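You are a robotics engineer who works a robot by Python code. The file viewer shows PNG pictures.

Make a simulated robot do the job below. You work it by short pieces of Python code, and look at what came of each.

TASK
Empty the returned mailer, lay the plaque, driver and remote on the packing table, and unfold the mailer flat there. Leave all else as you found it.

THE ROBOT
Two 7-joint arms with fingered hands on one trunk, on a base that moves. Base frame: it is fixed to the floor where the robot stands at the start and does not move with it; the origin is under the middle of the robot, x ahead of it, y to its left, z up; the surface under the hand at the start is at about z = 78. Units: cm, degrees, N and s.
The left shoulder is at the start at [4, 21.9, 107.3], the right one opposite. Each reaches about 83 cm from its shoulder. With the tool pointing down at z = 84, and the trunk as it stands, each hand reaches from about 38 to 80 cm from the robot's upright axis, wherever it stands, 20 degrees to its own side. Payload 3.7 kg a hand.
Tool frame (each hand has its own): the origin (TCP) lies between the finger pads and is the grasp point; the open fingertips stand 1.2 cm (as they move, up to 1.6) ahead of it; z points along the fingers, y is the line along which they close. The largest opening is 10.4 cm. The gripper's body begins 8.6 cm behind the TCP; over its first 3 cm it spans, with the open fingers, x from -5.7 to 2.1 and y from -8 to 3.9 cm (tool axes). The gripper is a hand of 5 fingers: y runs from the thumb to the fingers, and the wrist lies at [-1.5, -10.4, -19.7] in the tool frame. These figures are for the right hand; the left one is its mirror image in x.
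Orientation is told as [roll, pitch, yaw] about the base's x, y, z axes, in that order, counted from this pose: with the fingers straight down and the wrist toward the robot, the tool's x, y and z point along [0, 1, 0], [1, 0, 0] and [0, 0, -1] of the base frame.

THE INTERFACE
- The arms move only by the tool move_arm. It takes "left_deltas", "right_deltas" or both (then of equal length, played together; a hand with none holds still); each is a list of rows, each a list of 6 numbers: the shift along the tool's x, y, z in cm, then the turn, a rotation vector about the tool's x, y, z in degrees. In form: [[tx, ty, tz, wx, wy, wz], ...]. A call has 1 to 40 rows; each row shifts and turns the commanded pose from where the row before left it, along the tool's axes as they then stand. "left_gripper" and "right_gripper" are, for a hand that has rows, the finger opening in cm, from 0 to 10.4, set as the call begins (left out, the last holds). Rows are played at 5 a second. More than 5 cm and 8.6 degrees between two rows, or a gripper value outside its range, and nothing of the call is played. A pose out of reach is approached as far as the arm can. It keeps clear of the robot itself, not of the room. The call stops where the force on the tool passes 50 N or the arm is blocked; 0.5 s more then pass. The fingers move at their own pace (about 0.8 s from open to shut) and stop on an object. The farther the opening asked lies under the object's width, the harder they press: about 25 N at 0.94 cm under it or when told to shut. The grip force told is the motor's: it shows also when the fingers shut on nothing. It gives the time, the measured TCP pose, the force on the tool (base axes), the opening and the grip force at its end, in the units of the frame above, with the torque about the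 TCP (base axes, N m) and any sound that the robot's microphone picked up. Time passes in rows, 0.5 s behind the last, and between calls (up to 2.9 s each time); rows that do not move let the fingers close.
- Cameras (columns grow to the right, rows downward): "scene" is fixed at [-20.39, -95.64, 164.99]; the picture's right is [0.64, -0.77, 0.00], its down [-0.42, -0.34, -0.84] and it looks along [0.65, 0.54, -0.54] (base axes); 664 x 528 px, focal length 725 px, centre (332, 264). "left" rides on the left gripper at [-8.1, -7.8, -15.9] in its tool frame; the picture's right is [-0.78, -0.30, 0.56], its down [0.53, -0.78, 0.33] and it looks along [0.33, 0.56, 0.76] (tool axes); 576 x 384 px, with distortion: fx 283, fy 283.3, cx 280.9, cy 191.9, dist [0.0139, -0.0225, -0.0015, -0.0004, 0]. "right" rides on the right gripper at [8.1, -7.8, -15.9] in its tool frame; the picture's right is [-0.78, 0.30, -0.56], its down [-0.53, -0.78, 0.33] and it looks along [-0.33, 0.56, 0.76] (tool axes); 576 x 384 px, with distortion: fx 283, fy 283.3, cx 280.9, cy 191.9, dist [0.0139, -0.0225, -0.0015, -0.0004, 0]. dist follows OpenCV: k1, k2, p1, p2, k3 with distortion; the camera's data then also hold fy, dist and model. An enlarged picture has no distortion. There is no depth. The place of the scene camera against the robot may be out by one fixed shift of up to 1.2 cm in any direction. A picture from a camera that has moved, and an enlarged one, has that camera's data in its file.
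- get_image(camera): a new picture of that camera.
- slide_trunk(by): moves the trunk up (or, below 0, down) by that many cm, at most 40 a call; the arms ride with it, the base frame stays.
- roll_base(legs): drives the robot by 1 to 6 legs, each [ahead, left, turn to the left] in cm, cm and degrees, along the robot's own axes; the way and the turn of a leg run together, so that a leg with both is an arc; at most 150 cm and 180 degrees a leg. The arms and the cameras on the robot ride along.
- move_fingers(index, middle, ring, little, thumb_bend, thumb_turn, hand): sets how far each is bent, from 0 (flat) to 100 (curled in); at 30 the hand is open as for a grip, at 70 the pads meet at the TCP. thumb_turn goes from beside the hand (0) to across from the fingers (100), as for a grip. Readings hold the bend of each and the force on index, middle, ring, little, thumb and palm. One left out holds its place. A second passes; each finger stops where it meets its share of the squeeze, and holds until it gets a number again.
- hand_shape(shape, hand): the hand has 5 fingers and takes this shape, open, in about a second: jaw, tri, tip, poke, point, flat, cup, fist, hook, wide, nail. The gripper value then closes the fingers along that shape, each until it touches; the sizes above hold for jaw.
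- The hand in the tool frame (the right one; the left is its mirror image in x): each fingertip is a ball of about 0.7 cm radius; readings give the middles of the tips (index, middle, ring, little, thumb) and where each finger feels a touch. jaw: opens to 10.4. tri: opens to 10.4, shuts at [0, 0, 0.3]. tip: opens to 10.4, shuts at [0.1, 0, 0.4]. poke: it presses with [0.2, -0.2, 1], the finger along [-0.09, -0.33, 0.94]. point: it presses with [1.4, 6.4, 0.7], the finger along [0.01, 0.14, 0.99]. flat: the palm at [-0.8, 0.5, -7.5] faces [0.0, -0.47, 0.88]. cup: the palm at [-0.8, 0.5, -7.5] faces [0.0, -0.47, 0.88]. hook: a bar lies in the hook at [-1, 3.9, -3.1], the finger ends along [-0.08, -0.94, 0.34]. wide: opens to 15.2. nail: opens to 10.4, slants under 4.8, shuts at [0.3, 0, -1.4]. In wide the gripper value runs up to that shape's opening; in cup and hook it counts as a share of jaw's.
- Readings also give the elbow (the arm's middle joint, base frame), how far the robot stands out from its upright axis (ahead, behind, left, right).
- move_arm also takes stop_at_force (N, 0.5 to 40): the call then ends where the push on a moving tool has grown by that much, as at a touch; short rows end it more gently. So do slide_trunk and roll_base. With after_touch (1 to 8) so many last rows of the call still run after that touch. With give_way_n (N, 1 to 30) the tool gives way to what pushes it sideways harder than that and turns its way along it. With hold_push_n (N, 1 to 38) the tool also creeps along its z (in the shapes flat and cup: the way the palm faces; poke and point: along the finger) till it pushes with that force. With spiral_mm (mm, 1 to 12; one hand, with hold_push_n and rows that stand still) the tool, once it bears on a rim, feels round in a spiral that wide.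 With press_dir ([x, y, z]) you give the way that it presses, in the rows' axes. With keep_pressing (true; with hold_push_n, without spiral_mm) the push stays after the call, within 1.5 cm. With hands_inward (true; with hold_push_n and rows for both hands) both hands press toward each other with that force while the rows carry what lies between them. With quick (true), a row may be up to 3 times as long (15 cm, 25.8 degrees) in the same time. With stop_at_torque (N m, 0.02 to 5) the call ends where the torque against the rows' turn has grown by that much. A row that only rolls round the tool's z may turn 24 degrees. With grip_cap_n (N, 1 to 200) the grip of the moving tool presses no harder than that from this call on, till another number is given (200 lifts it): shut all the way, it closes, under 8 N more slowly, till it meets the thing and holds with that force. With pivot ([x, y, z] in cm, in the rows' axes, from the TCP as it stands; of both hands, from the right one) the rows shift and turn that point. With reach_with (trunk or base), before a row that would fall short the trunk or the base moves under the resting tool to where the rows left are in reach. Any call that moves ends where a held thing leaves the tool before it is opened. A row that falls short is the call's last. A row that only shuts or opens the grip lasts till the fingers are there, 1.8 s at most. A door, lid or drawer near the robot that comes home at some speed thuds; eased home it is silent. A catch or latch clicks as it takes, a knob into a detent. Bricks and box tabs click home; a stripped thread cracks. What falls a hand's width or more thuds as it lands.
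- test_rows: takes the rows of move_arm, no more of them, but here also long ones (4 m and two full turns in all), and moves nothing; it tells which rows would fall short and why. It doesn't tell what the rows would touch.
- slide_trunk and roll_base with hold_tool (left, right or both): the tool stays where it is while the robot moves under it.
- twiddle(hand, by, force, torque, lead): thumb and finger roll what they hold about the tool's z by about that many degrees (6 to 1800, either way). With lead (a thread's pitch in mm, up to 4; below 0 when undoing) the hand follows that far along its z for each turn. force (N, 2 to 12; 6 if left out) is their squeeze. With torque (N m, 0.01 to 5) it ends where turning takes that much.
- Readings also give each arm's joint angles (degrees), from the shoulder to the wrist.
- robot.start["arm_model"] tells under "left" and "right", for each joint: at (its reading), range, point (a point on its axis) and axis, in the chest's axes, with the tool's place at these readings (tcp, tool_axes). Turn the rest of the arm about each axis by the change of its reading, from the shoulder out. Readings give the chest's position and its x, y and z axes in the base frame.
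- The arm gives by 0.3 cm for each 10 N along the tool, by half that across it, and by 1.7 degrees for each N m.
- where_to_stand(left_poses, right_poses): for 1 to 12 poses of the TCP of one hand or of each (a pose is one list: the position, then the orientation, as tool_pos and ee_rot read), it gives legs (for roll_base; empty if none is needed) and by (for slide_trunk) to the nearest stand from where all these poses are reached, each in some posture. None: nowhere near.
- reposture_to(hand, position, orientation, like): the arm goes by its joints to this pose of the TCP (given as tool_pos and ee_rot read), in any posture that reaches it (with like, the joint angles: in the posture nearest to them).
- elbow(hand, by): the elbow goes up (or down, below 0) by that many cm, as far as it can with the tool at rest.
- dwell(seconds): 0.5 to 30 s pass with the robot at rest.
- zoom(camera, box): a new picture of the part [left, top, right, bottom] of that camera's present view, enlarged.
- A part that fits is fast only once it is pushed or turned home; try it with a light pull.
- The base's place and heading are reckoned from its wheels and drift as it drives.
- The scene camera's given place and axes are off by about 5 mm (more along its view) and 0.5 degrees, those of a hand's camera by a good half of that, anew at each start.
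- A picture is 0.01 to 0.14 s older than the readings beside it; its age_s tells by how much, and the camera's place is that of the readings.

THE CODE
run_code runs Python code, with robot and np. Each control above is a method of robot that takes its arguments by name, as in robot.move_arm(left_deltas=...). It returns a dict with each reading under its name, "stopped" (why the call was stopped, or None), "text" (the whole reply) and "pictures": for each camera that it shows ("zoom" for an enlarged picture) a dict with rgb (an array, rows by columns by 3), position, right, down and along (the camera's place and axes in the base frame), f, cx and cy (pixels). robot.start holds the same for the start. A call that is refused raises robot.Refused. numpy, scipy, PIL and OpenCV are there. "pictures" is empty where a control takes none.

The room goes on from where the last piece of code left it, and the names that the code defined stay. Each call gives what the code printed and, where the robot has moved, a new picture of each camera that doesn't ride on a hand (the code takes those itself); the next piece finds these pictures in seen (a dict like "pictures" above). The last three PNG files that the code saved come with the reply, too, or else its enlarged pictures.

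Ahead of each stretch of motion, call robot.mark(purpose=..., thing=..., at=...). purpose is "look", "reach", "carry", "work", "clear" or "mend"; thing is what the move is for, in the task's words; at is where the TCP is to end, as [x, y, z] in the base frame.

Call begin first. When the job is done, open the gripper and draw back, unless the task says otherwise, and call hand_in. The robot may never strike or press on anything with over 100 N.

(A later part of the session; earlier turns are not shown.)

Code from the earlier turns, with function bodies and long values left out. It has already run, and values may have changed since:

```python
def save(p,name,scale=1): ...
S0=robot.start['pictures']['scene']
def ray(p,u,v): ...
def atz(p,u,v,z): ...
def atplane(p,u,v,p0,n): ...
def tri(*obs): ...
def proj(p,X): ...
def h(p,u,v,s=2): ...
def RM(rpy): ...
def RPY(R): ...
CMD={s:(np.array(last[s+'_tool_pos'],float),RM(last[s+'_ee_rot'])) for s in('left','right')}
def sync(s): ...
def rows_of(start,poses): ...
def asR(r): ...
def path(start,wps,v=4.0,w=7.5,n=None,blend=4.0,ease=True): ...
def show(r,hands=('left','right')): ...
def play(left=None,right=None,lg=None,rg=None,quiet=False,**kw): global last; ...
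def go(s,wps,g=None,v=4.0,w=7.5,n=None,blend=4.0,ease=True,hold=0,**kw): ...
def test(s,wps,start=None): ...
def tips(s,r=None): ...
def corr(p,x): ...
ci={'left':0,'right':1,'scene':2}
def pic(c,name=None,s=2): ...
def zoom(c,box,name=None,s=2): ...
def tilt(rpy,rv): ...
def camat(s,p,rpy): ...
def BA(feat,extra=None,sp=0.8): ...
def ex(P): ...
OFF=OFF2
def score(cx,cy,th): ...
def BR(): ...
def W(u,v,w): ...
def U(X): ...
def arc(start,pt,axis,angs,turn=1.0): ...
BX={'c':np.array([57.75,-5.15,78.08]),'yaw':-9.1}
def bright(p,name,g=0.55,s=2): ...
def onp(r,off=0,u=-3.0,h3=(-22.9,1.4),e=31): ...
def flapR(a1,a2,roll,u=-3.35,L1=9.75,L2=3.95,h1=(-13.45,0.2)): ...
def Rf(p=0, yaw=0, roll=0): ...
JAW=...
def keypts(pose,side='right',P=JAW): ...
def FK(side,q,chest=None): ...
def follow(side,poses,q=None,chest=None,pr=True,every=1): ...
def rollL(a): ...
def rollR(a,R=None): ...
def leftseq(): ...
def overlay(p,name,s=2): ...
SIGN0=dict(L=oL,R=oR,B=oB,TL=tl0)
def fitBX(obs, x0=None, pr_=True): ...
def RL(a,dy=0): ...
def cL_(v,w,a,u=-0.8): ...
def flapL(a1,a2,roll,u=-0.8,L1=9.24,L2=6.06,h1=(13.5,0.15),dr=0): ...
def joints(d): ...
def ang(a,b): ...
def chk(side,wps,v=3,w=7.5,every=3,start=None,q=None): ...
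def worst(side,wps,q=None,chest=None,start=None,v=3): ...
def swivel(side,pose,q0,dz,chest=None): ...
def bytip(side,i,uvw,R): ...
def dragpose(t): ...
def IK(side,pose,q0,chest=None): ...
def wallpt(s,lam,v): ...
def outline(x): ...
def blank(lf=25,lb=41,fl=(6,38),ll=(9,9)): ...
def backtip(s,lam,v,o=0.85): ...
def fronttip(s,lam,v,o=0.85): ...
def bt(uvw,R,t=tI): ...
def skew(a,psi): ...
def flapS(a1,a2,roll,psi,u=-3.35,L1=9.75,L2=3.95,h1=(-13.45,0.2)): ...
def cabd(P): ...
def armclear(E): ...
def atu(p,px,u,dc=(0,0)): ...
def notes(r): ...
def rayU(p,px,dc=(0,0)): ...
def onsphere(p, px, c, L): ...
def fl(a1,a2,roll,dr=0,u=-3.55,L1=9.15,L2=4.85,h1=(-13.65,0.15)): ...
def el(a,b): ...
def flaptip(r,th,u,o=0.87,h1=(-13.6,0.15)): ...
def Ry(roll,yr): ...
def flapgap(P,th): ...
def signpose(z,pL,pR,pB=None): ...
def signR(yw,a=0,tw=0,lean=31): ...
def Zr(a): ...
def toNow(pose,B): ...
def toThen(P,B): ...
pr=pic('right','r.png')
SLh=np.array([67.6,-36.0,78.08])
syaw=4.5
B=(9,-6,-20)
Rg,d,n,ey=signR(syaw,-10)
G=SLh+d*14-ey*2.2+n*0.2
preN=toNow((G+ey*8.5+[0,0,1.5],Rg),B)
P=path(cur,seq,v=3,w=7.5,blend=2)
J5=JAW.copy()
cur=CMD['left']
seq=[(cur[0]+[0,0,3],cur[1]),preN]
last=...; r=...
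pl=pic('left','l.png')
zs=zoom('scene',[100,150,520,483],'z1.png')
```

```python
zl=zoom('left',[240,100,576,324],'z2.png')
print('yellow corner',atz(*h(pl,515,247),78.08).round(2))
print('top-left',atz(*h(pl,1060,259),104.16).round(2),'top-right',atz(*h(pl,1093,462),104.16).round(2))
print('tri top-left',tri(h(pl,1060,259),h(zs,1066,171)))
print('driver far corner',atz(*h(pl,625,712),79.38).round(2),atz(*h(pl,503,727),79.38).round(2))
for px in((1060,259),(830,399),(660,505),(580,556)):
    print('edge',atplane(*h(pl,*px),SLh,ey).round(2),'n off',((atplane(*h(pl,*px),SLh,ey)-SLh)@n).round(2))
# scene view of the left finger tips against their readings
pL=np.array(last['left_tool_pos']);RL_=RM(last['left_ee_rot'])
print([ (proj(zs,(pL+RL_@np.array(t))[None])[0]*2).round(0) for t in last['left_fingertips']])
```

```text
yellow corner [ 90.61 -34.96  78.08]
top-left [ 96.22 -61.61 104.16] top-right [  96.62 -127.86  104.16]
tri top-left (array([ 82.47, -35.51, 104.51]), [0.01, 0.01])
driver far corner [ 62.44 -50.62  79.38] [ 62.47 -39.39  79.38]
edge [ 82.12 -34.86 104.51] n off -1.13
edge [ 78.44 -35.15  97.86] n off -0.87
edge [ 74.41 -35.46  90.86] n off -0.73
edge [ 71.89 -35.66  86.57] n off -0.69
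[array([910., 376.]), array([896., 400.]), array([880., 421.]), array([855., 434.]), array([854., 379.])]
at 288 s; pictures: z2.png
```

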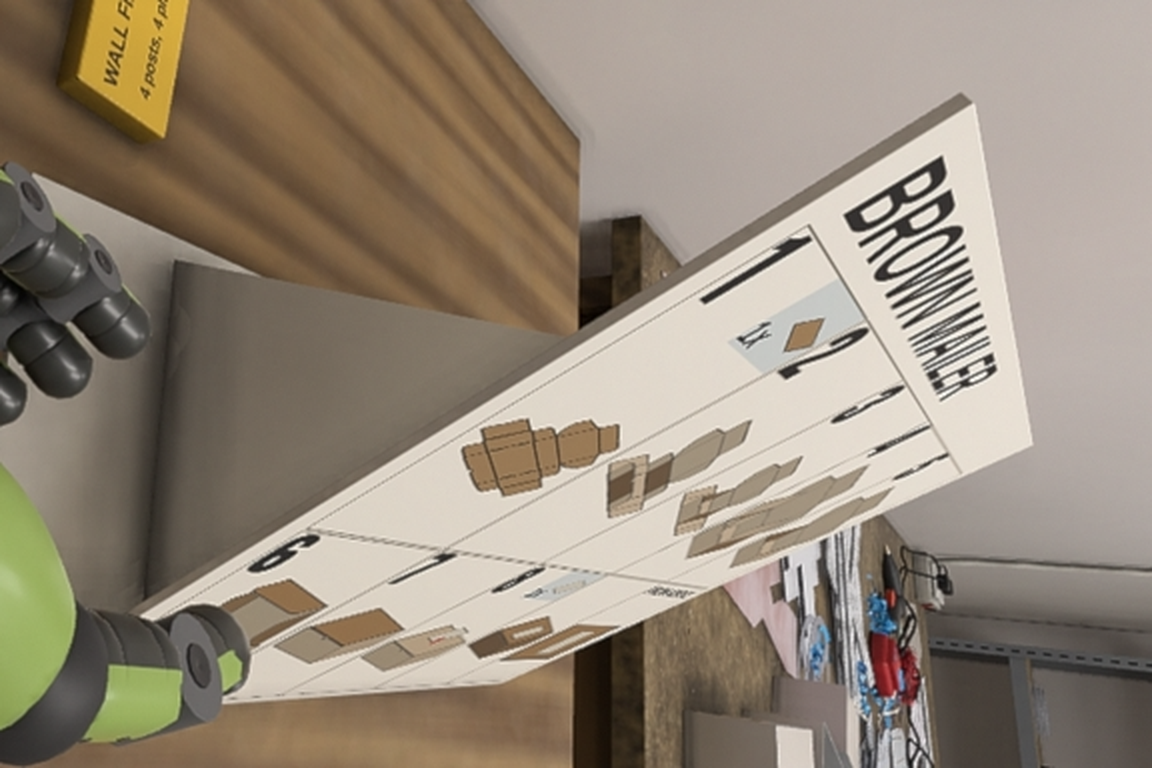

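```python
Rg,d,n,ey=signR(syaw,-10,lean=30);G=np.array([74.8,-37.6,90.0])
test('left',[(G,Rg)])
robot.mark(purpose='mend',thing='guide sign (take its edge)',at=G.tolist())
r=go('left',[(G,Rg)],v=2.2,blend=1.5);notes(r)
pl=pic('left','l0.png')
if not r['stopped'] and np.linalg.norm(np.array(r['left_tool_pos'])-G)<0.5:
    r=play(left=[(G,Rg)],lg=0,grip_cap_n=16);notes(r)
pl=pic('left','l.png');zS=zoom('scene',[360,180,664,480],'z1.png')
```

```text
every row is in reach
left fingertips at the last pose, as now bent (base frame): [[78.2, -37.9, 88.6], [77.3, -37.6, 87.3], [76.6, -37.1, 85.8], [75.9, -35.7, 84.6], [71.9, -38.2, 91.7]]
t 289.4 stopped None
left pos [74.83, -37.68, 89.9] rot [-80.2, 30.2, 4.5] F [-0.2, -0.3, 0.3] T [0.02, -0.01, -0.02] open 5.53 grip 0.1
   bend [49.0, 49.0, 48.0, 49.0, 49.0, 100.0] ff [0.0, 0.1, 0.1, 0.0, 0.1, 0.1] elbow [45.12, 2.01, 91.62] q [56.6, -1.5, -33.6, 53.4, 39.0, -39.3, 98.0]
   TEXT ["left joints allow a turn about the tool's z of: [70.0, -40.0]", 'stops so far: 1']
   out [77.3, 39.1, 28.0, 34.5] chest [9.04, -6.4, 107.74]
['left_elbow: [45.12, 2.01, 91.62]', 'right_elbow: [11.14, -37.43, 77.78]']
t 292.1 stopped None
left pos [74.87, -37.83, 89.88] rot [-80.2, 30.1, 4.5] F [-0.9, -0.1, 1.7] T [-0.02, -0.12, -0.02] open 0.34 grip 16.0
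   bend [71.0, 71.0, 71.0, 71.0, 67.0, 100.0] ff [5.4, 1.8, 3.7, 0.4, 13.2, 0.1] elbow [45.12, 2.01, 91.62] q [56.6, -1.5, -33.6, 53.4, 38.9, -39.3, 97.9]
   TEXT ['left_touch: [[-0.61, -0.1, 0.27], [1.15, -0.1, 0.18], [2.84, -0.12, 0.17], [4.3, -0.05, -1.23], [-0.02, -0.43, 0.15]]', "left joints allow a turn about the tool's z of: [70.0, -40.0]", 'stops so far: 1']
   out [75.5, 39.2, 28.0, 34.5] chest [8.99, -6.4, 107.74]
['left_elbow: [45.12, 2.01, 91.62]', 'right_elbow: [11.14, -37.43, 77.78]']
at 292 s; pictures: scene, l0.png, l.png, z1.png
```

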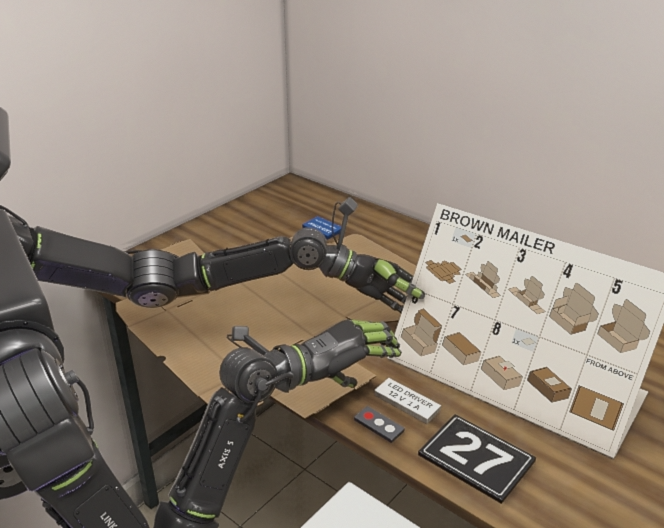

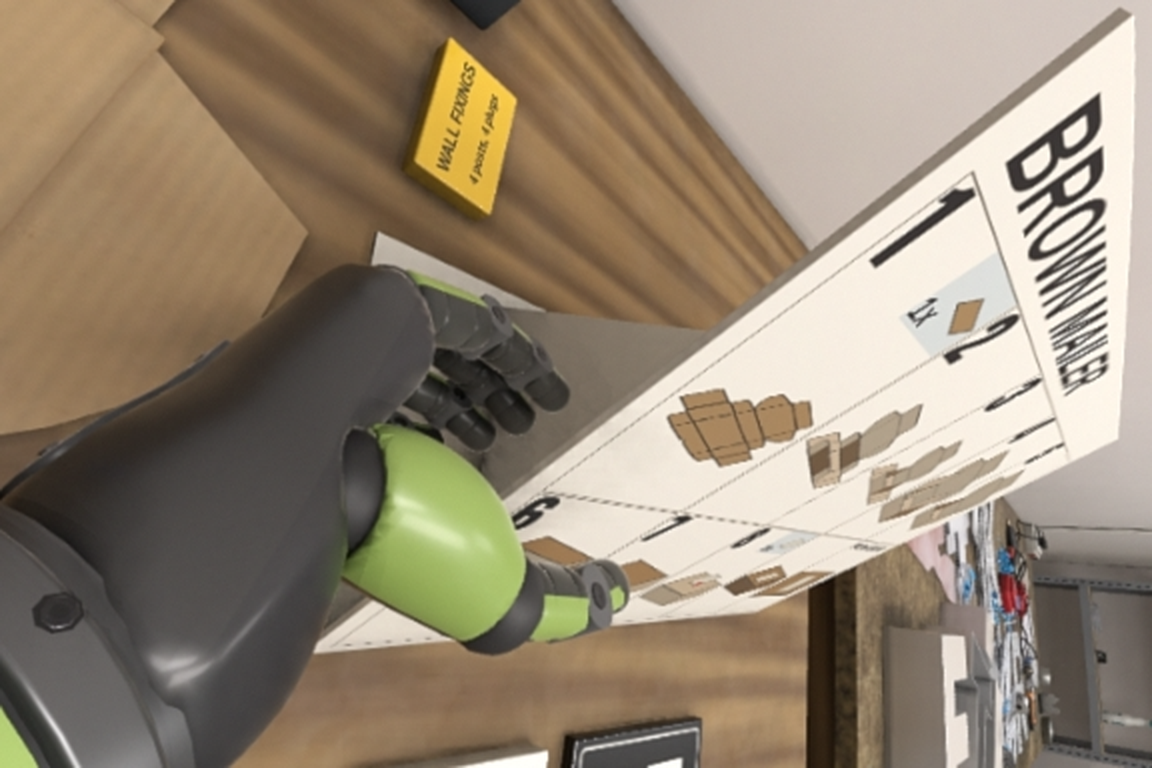

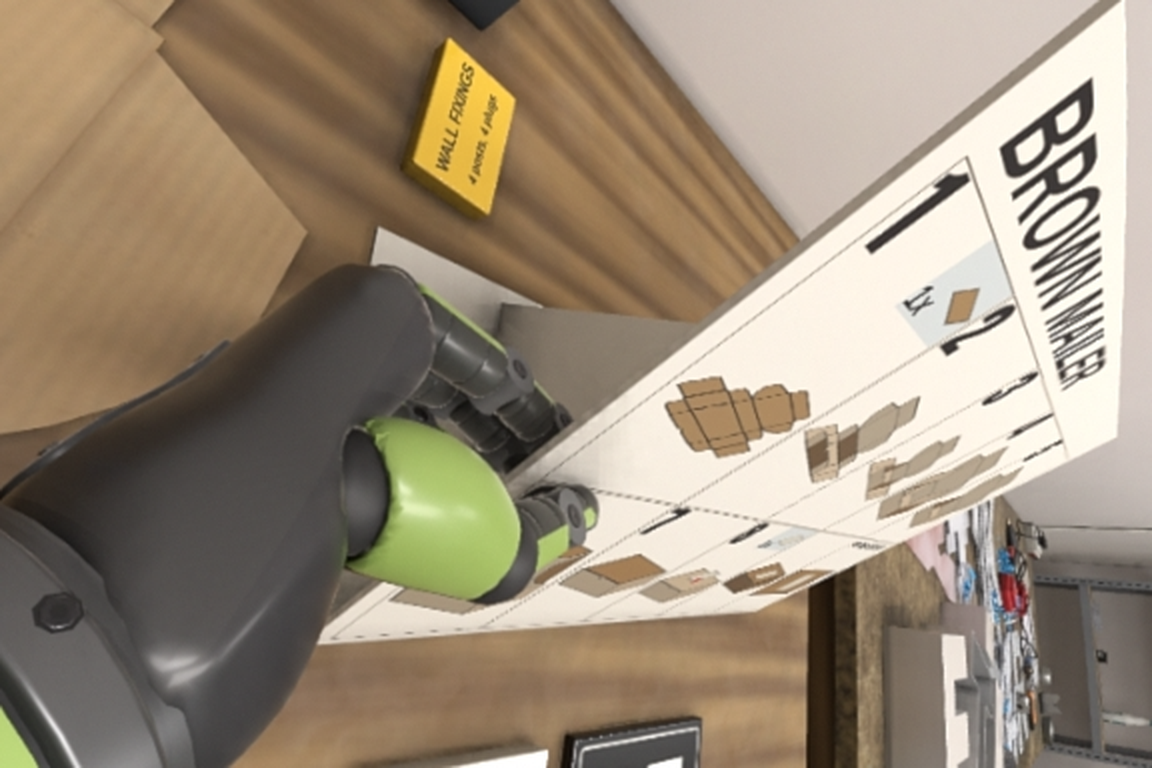

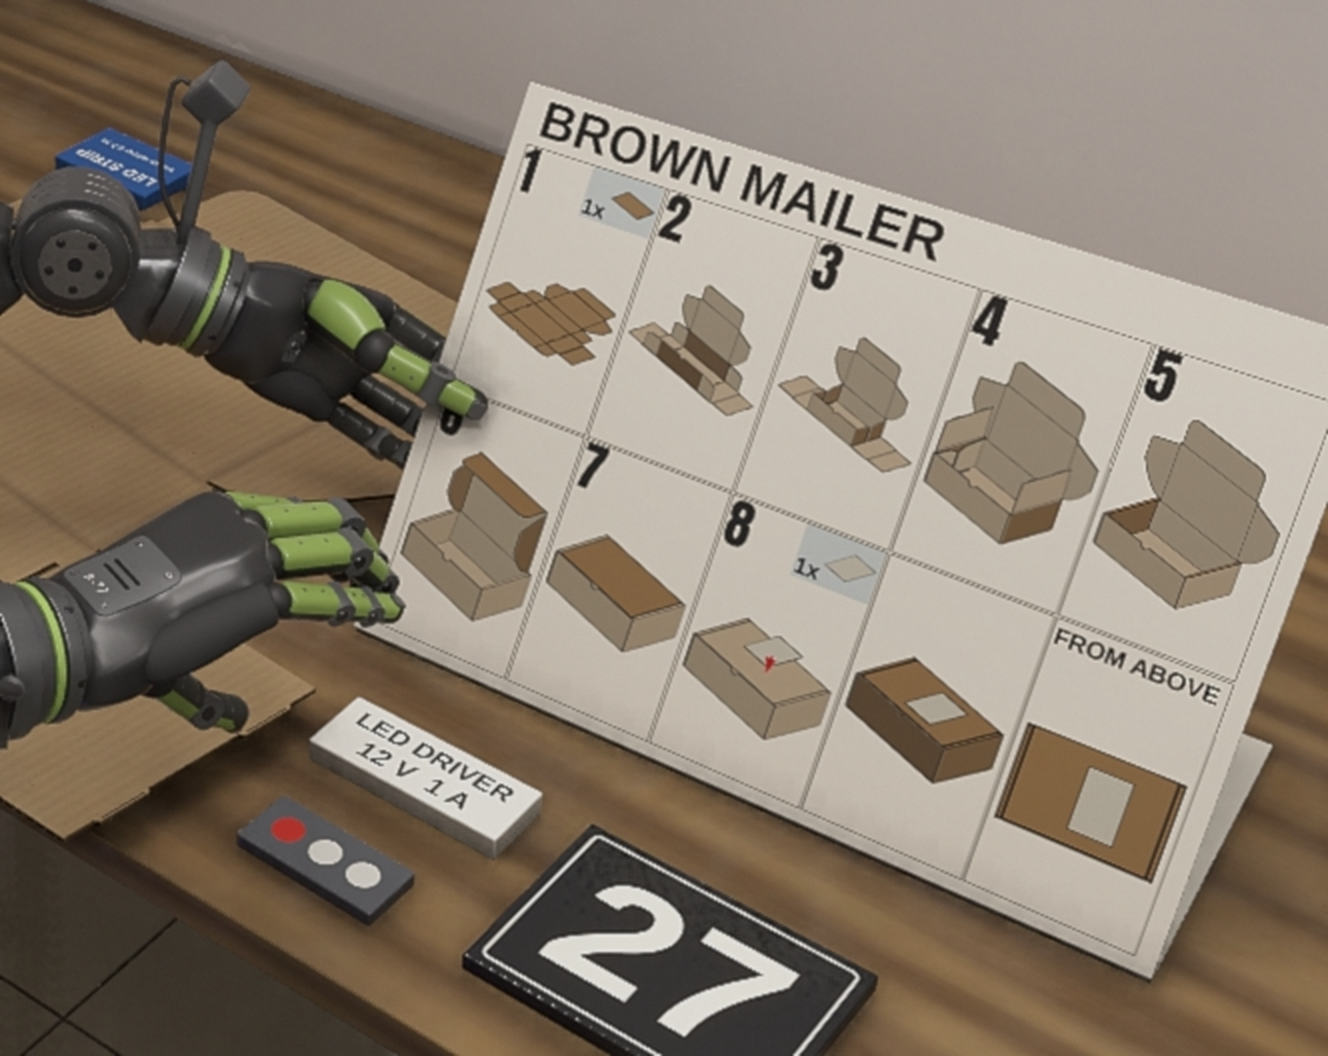

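```python
Dc=atz(*h(pl,306,234),78.37);Fb=atz(*h(pl,378,227),78.35);print(Dc.round(2),Fb.round(2))
SL,SR,syw=signpose(zS,(357,630),(1152,981),(1272,744))
cur=CMD['left'];pm=np.array(last['left_tool_pos'])
def moved(P,dx,dy,dth): return pm+Zr(dth)@(P-pm)+[dx,dy,0]
dx,dy,dth=0.3,3.35,-4.8
Fb2=moved(Fb,dx,dy,dth);print('foot corner after',Fb2.round(2),'gap',(Dc[1]-Fb2[1]).round(2))
goal=(cur[0]+[dx,dy,0.08],Zr(dth)@cur[1])
robot.mark(purpose='mend',thing='guide sign (slide it back)',at=goal[0].round(1).tolist())
if Dc[1]-Fb2[1]>0.15:
    r=go('left',[goal],v=0.6,w=1.0,blend=0.5);notes(r)
pl=pic('left','l.png');zS=zoom('scene',[360,180,664,480],'z1.png')
```

```text
[ 84.39 -31.29  78.37] [ 86.53 -34.36  78.35]
L [ 67.67 -36.52  78.08] R [ 70.44 -78.6   78.08] yaw 3.8 dL [-0.  -7.6  0. ] dR [ 2.9 -7.2  0. ] dB [ 3.1 -5.8  0. ]
foot corner after [ 87.08 -32.    78.35] gap 0.71
t 294.0 stopped None
left pos [75.28, -34.25, 90.02] rot [-80.2, 30.0, 0.1] F [-0.1, -0.6, -1.4] T [-0.02, -0.12, -0.01] open 0.29 grip 15.8
   bend [71.0, 71.0, 71.0, 71.0, 67.0, 100.0] ff [7.3, 2.3, 3.1, 0.6, 12.6, 0.0] elbow [45.9, 4.78, 90.93] q [55.4, 3.9, -32.2, 56.8, 50.4, -42.3, 87.3]
   TEXT ['left_touch: [[-0.75, -0.04, 0.29], [1.07, -0.06, 0.18], [2.68, -0.09, 0.12], [4.22, -0.14, -1.21], [-0.06, -0.35, 0.22]]', "left joints allow a turn about the tool's z of: [30.0, -40.0]", 'stops so far: 1']
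   out [75.0, 39.1, 30.2, 34.5] chest [9.08, -6.4, 107.74]
['left_elbow: [45.9, 4.78, 90.93]', 'right_elbow: [11.14, -37.43, 77.78]']
at 294 s; pictures: scene, l.png, z1.png
```

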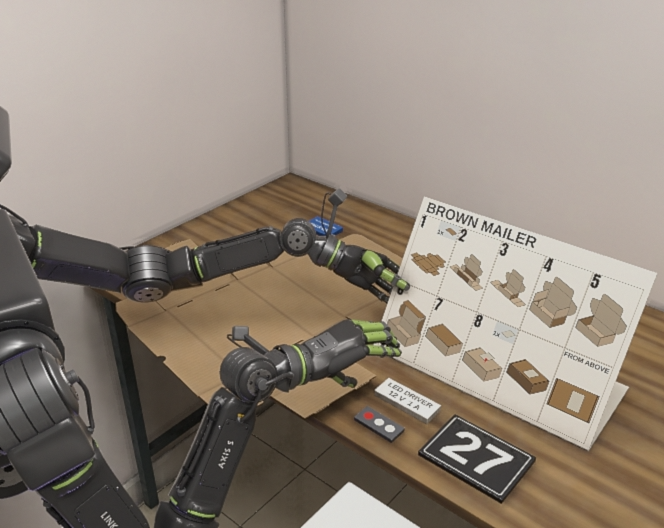

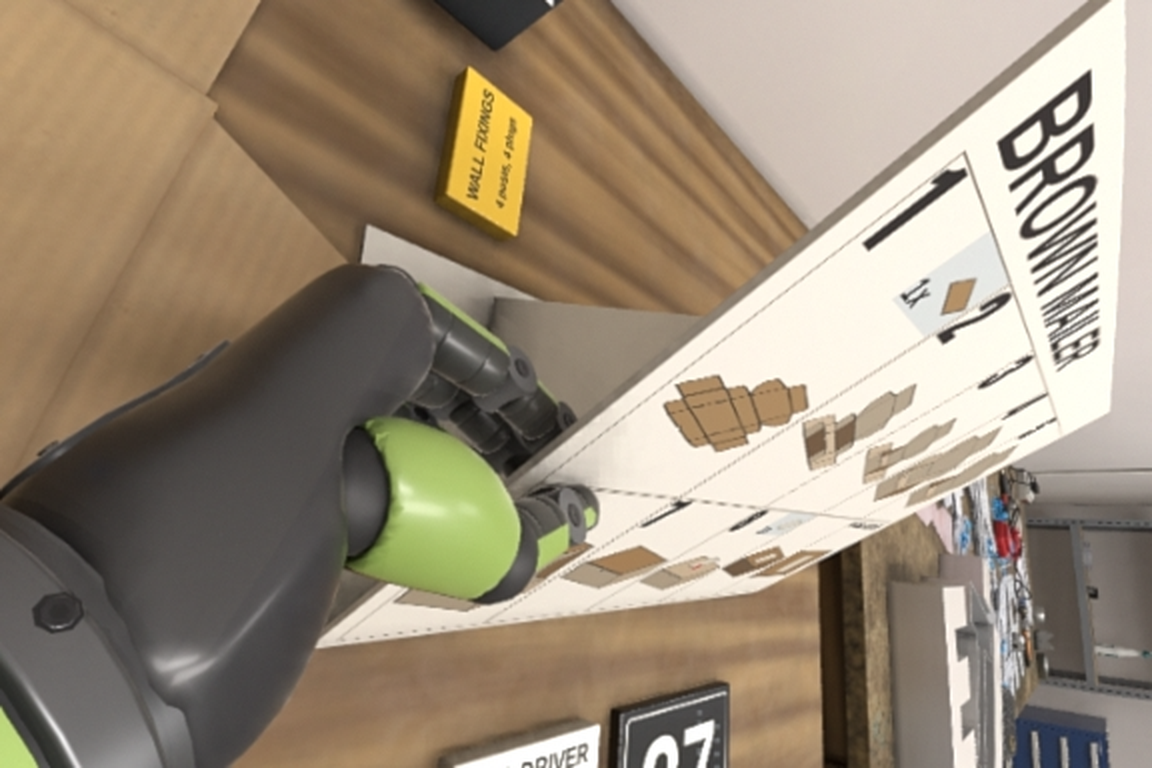

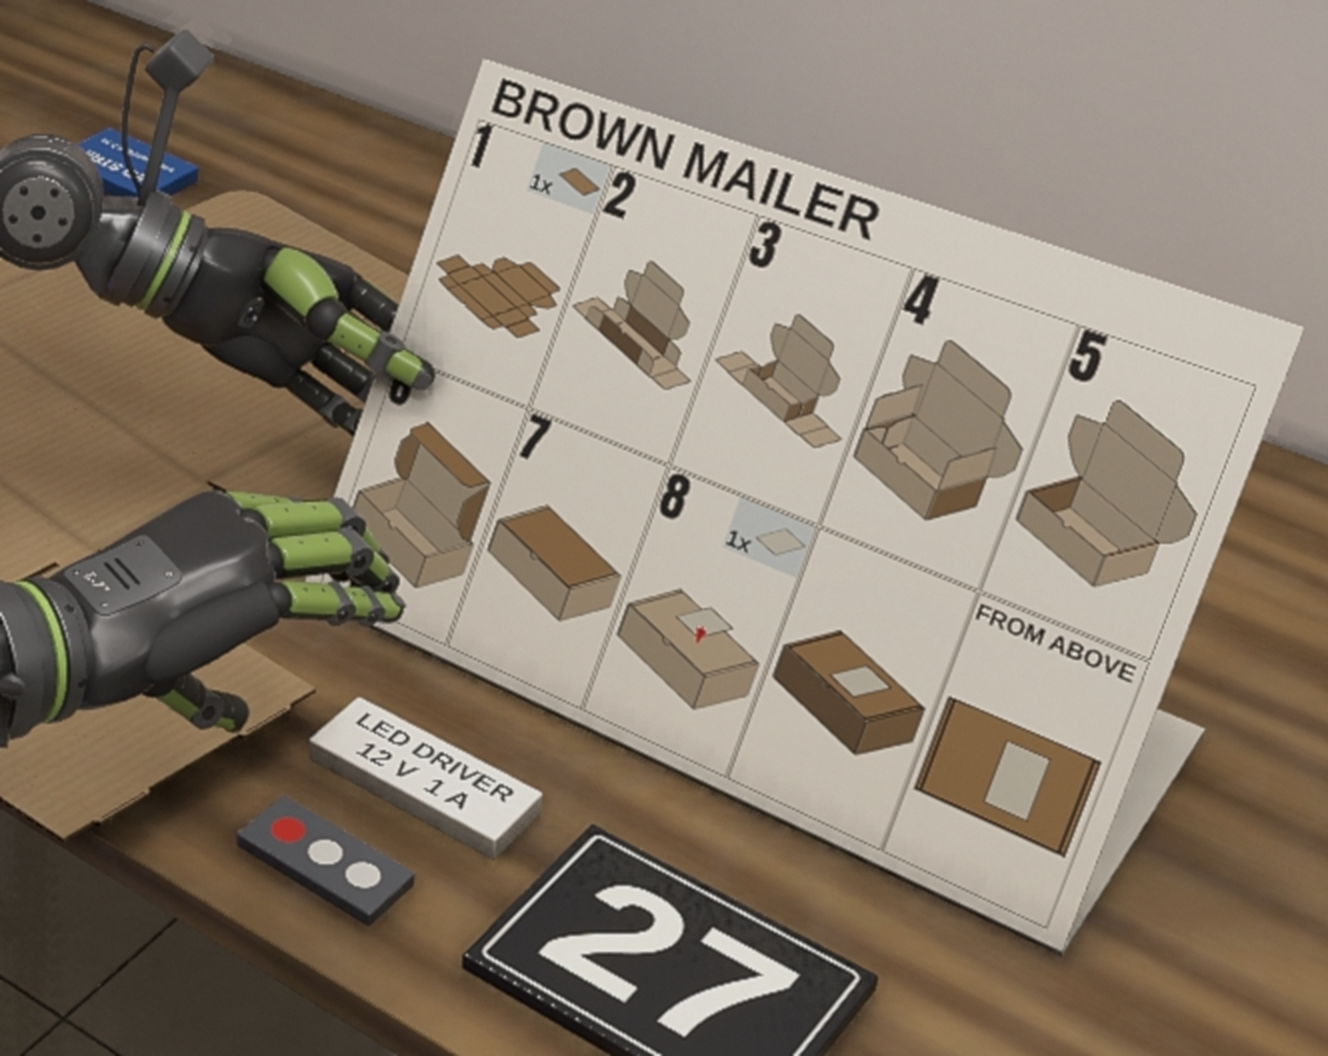

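```python
R_=atz(*h(zS,1062,954),78.08);B_=atz(*h(zS,1204,728),78.3);TL=atz(*h(zS,484,59),104.16);TR=atz(*h(zS,1303,327),104.16)
print('dR',(R_-SIGN0['R']).round(2),'dB',(B_-SIGN0['B']).round(2),'dTL',(TL-SIGN0['TL']).round(2),'yaw',np.degrees(np.arctan2(-(TL-TR)[0],(TL-TR)[1])).round(1))
S0c=corr(S0,OFF[ci['scene']]) if False else None
Fb=atz(*h(pl,367,225),78.35);print('foot corner',Fb.round(2),'dust corner was',Dc.round(2))
print('lid corner now',atz(*h(pl,217,103),78.37).round(2),'yellow',atz(*h(pl,435,204),78.08).round(2))
pr=pic('right','r.png');zl=zoom('left',[110,70,260,170],'z2.png')
```

```text
dR [ 1.92 -3.4   0.  ] dB [ 2.07 -2.71  0.  ] dTL [ 0.53 -2.87 -0.  ] yaw 1.4
foot corner [ 87.32 -31.49  78.35] dust corner was [ 84.39 -31.29  78.37]
lid corner now [ 89.5  -24.3   78.37] yellow [ 90.5  -35.19  78.08]
at 294 s; pictures: r.png, z2.png
```

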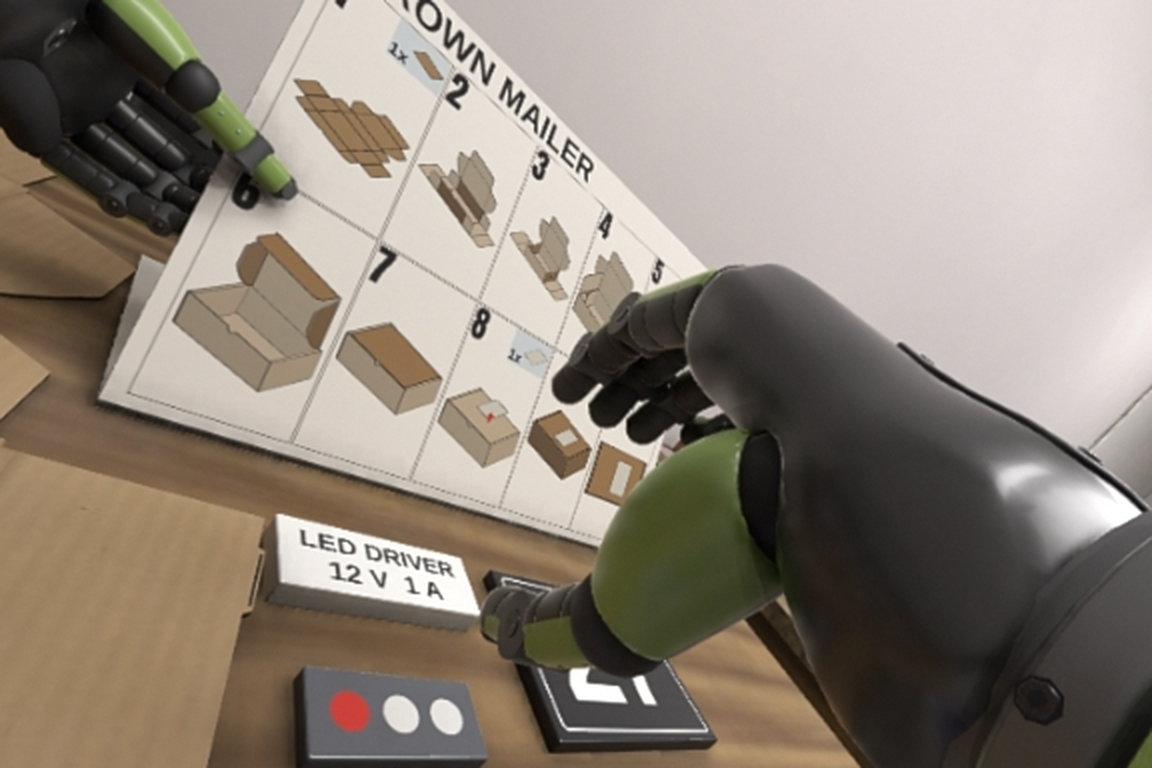

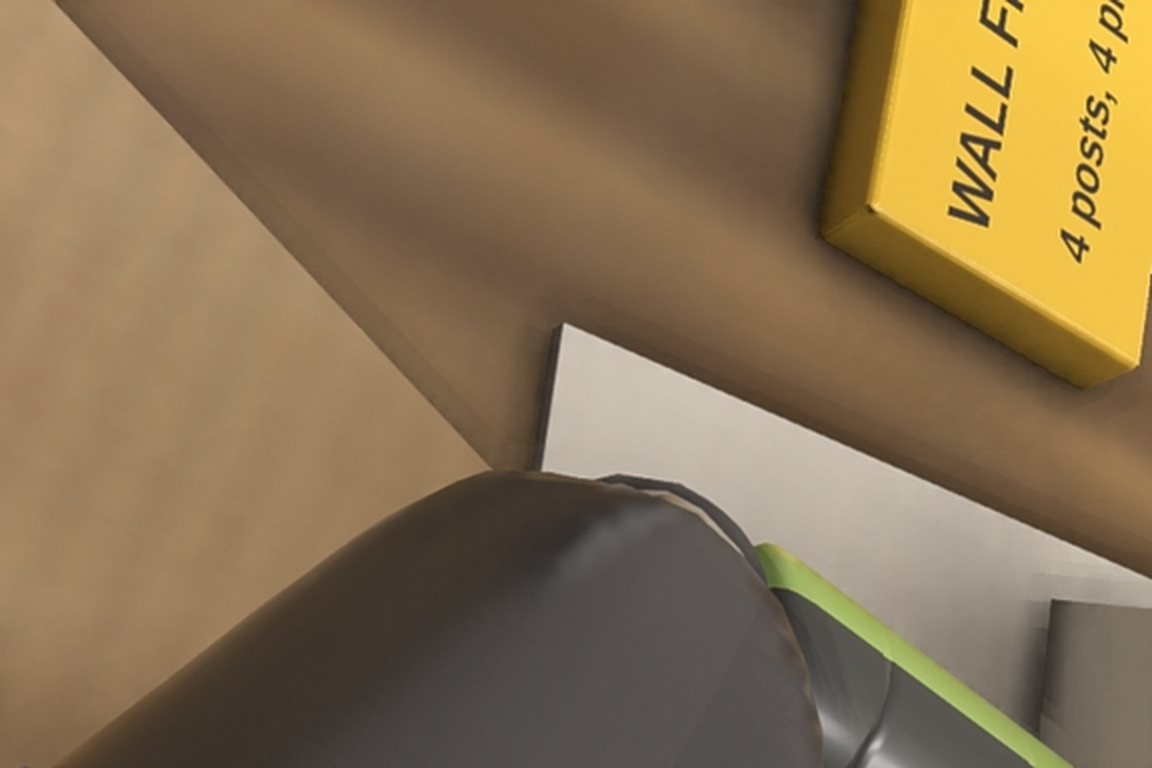

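```python
print('front-left',atz(*h(pr,97,405),78.08).round(2),'dust far',atz(*h(pr,135,268),78.37).round(2),'foot',atz(*h(pr,142,256),78.35).round(2))
cur=CMD['left']
goal=(cur[0]+[-0.35,0.2,-0.1],Zr(-3.8)@cur[1])
robot.mark(purpose='mend',thing='guide sign (square it)',at=goal[0].round(1).tolist())
r=go('left',[goal],v=0.6,w=1.2,blend=0.3);notes(r)
pl=pic('left','l.png');zS=zoom('scene',[360,180,664,480],'z1.png');pr=pic('right','r.png')
```

```text
front-left [ 68.26 -32.01  78.08] dust far [ 84.21 -31.3   78.37] foot [ 86.71 -31.4   78.35]
t 295.4 stopped None
left pos [75.01, -34.17, 89.93] rot [-80.2, 30.0, -4.1] F [0.2, -1.7, 0.0] T [-0.05, -0.06, 0.07] open 0.29 grip 15.9
   bend [71.0, 71.0, 71.0, 72.0, 67.0, 100.0] ff [7.8, 2.1, 3.0, 0.0, 12.6, 0.0] elbow [46.06, 4.98, 91.71] q [56.5, 4.1, -31.5, 54.0, 57.6, -43.5, 78.9]
   TEXT ['left_touch: [[-0.76, -0.1, 0.36], [1.14, -0.05, 0.29], [2.69, -0.22, 0.14], -, [-0.11, -0.39, 0.22]]', "left joints allow a turn about the tool's z of: [20.0, -40.0]", 'stops so far: 1']
   out [74.9, 39.1, 30.3, 34.5] chest [9.06, -6.4, 107.74]
['left_elbow: [46.06, 4.98, 91.71]', 'right_elbow: [11.14, -37.43, 77.78]']
at 295 s; pictures: scene, l.png, z1.png, r.png
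```

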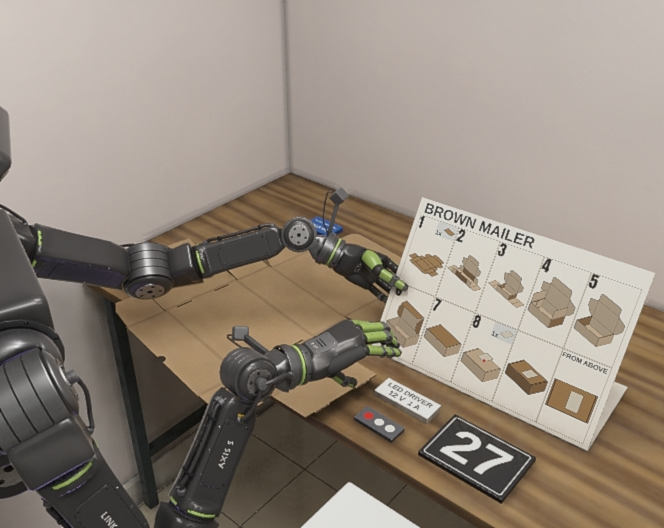

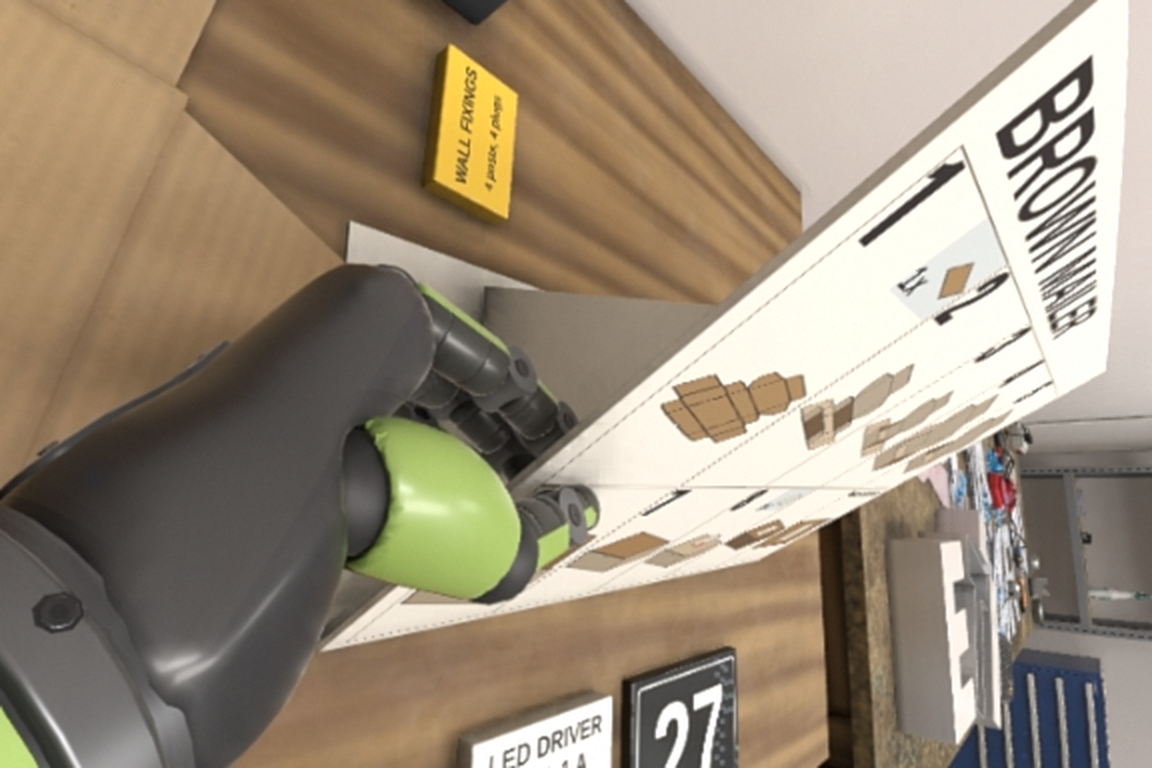

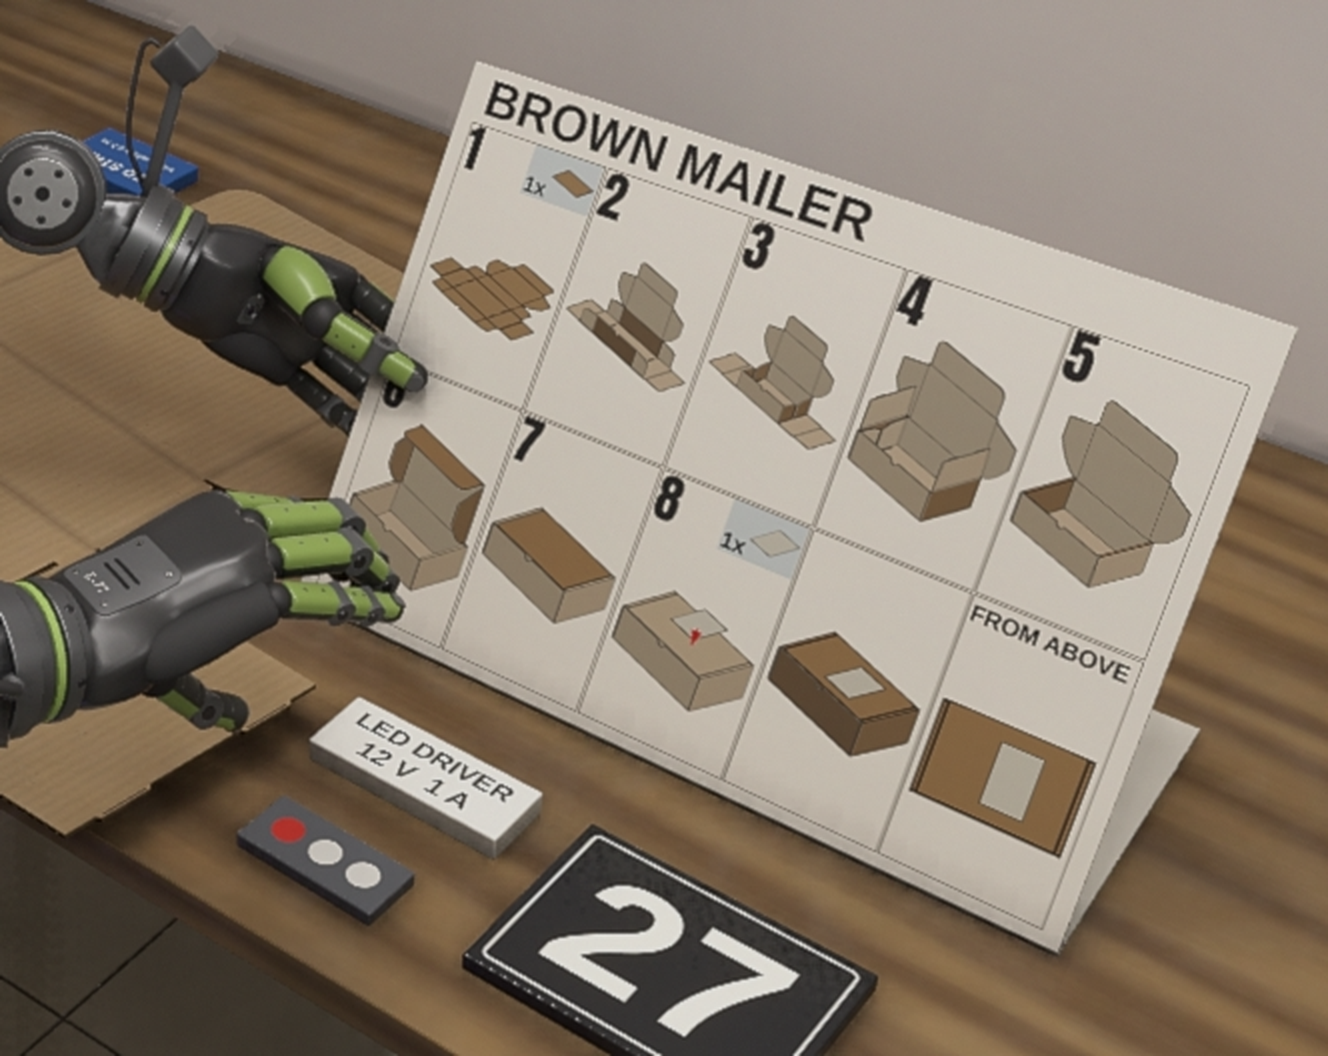

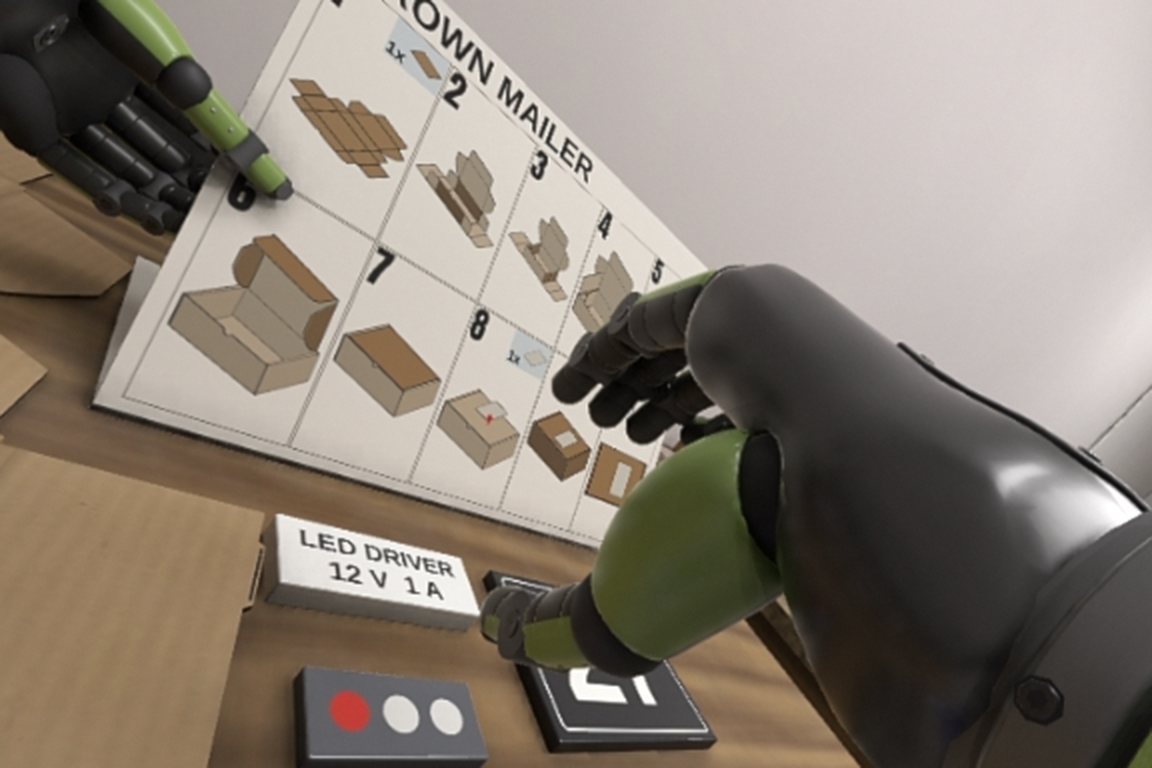

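```python
R_=atz(*h(zS,1057,954),78.08);B_=atz(*h(zS,1200,729),78.3);TL=atz(*h(zS,477,61),104.16);TR=atz(*h(zS,1298,328),104.16)
print('dR',(R_-SIGN0['R']).round(2),'dB',(B_-SIGN0['B']).round(2),'dTL',(TL-SIGN0['TL']).round(2),'yaw',np.degrees(np.arctan2(-(TL-TR)[0],(TL-TR)[1])).round(1))
ch=np.array(last['chest position']);hd=last['robot x, y, heading'][2]
def loc(pose): Z=Zr(-hd);return (Z@(pose[0]-ch)+ch,Z@pose[1])
def unl(P): return (P-ch)@Zr(hd).T+ch
cl,cr=CMD['left'],CMD['right']
lw=[(cl[0]+[0,6.5,1],cl[1]),(np.array([62,-14,104.]),RM([-62,5,-4]))]
rw=[(np.array([46.5,-39,99.]),RM([0,-50,-20]))]
for s,w,c in(('left',lw,cl),('right',rw,cr)):
    E,er,q=worst(s,[loc(x) for x in w],start=loc(c));print(s,round(er,2),q.round(0));print(np.c_[unl(E[:,:3]),unl(E[:,3:6])].round(0)[::2]);test(s,w)
```

```text
dR [ 1.77 -3.22  0.  ] dB [ 1.87 -2.58  0.  ] dTL [ 0.1  -2.71 -0.  ] yaw 1.7
left 0.0 [ 51.  43. -28. 118.  58. -68.  92.]
[[ 47.   7.  92.  68. -12.  97.]
 [ 47.  12.  90.  68.  -7.  98.]
 [ 46.  16.  90.  64.  -4. 102.]
 [ 46.  20.  91.  60.  -1. 106.]
 [ 46.  24.  93.  56.   2. 110.]
 [ 46.  26.  94.  54.   5. 113.]]
every row is in reach
left fingertips at the last pose, as now bent (base frame): [[62.4, -14.7, 104.4], [62.4, -13.8, 102.8], [62.2, -12.9, 101.5], [62.3, -11.1, 100.8], [61.2, -14.2, 104.0]]
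right 1.59 [ 17.  19. -17. 144. -11. -74.  27.]
[[ 11. -37.  78.  31. -36.  99.]
 [ 11. -37.  78.  28. -34. 102.]
 [ 12. -41.  80.  27. -33. 103.]]
right hand would fall short: row 1 (row 1: joint 4 at its end (1 is at the shoulder); short by 1.9 cm and 2.0 degrees; the last pose is in reach with the trunk moved by 5.0 cm; with reach_with the robot looks for a place from which the rows are in reach)
right fingertips at the last pose, as now bent (base frame): [[49.4, -39.5, 101.8], [48.8, -41.1, 101.8], [48.1, -42.6, 102.1], [46.8, -43.7, 103.1], [44.2, -38.3, 95.7]]
at 295 s; pictures: scene
```

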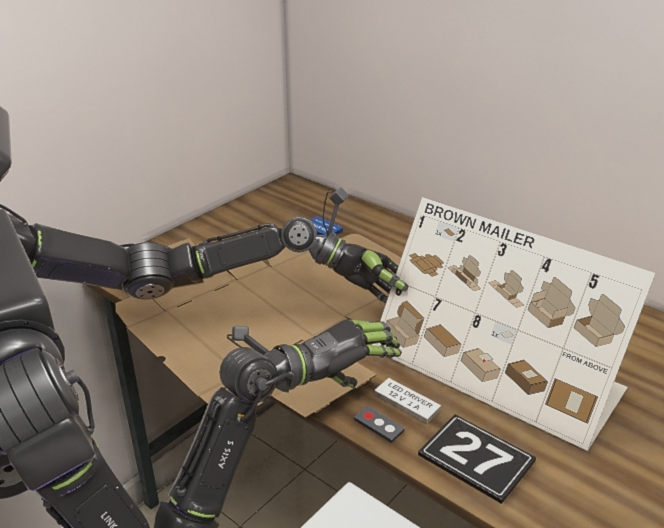

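```python
for lp,lr in(((67,-22,101),[-70,15,20]),((66,-22,100),[-65,5,20]),((68,-22,102),[-75,20,15])):
    lw=[(cl[0]+[0,6,1],cl[1]),(np.array(lp,float),RM(lr))]
    E,er,q=worst('left',[loc(x) for x in lw],start=loc(cl));print(lp,lr,round(er,2),q.round(0),np.c_[unl(E[:,:3]),unl(E[:,3:6])].round(0)[-1])
for rp,rr in(((51,-42,98),[0,-60,-20]),((51,-42,97),[0,-55,-20])):
    rw=[(np.array(rp,float),RM(rr))]
    E,er,q=worst('right',[loc(x) for x in rw],start=loc(cr));print(rp,round(er,2),q.round(0),np.c_[unl(E[:,:3]),unl(E[:,3:6])].round(0)[-1])
```

```text
(67, -22, 101) [-70, 15, 20] 0.0 [ 50.  20. -35. 111.  19. -78. 121.] [ 46.  14.  90.  52.  -7. 109.]
(66, -22, 100) [-65, 5, 20] 0.0 [ 49.  21. -39. 113.  13. -80. 115.] [ 46.  14.  89.  50.  -8. 108.]
(68, -22, 102) [-75, 20, 15] 0.0 [ 50.  21. -31. 108.  27. -72. 120.] [ 46.  15.  90.  55.  -5. 109.]
(51, -42, 98) 0.0 [  9.  13.  -9. 135. -12. -48.  21.] [  9. -37.  77.  30. -36.  99.]
(51, -42, 97) 0.0 [ 11.  13.  -9. 136.  -9. -55.  19.] [ 10. -37.  78.  30. -36. 100.]
at 295 s; pictures: none, as the robot has not moved
```

```python
lw=[(cl[0]+[0,6,1],cl[1]),(np.array([66.5,-22,101.]),RM([-68,12,20]))]
rw=[(np.array([50.5,-42,98.]),RM([0,-60,-20]))]
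robot.mark(purpose='clear',thing='guide sign and mailer',at=lw[-1][0].tolist())
pl_=[cl]*3+path(cl,lw,v=2.5,w=7,blend=1.5)
pr_=[cr]*3+path(cr,rw,n=len(pl_)-3)
r=play(left=pl_,right=pr_,lg=10.4,rg=10.4,grip_cap_n=200);notes(r)
zs=zoom('scene',[90,170,430,440],'z1.png');zS=zoom('scene',[330,180,664,510],'z2.png');pl=pic('left','l.png')
```

```text
t 303.9 stopped None
left pos [66.57, -21.76, 101.06] rot [-68.0, 12.2, 20.2] F [-0.2, -0.7, 0.1] T [0.01, 0.0, 0.01] open 10.39 grip 0.2
   bend [30.0, 30.0, 30.0, 30.0, 30.0, 97.0] ff [0.1, 0.0, 0.1, 0.0, 0.1, 0.0] elbow [46.15, 14.15, 89.81] q [50.5, 20.0, -35.4, 111.8, 18.1, -80.1, 118.6]
right pos [50.56, -42.16, 97.96] rot [0.0, -59.7, -19.8] F [0.3, 0.2, -0.1] T [-0.02, 0.01, 0.02] open 9.69 grip 0.1
   bend [30.0, 30.0, 30.0, 30.0, 33.0, 97.0] ff [0.0, 0.1, 0.0, 0.1, 0.1, 0.1] elbow [8.74, -37.14, 77.54] q [8.5, 13.2, -8.6, 136.4, -11.4, -48.6, 20.9]
   TEXT ["left joints allow a turn about the tool's z of: [360.0, -90.0]", "right joints allow a turn about the tool's z of: [20.0, -310.0]", 'stops so far: 1']
   out [65.6, 39.2, 38.9, 34.8] chest [8.88, -6.19, 107.6]
['left_elbow: [46.15, 14.15, 89.81]', 'right_elbow: [8.74, -37.14, 77.54]']
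at 308 s; pictures: scene, z1.png, z2.png, l.png
```

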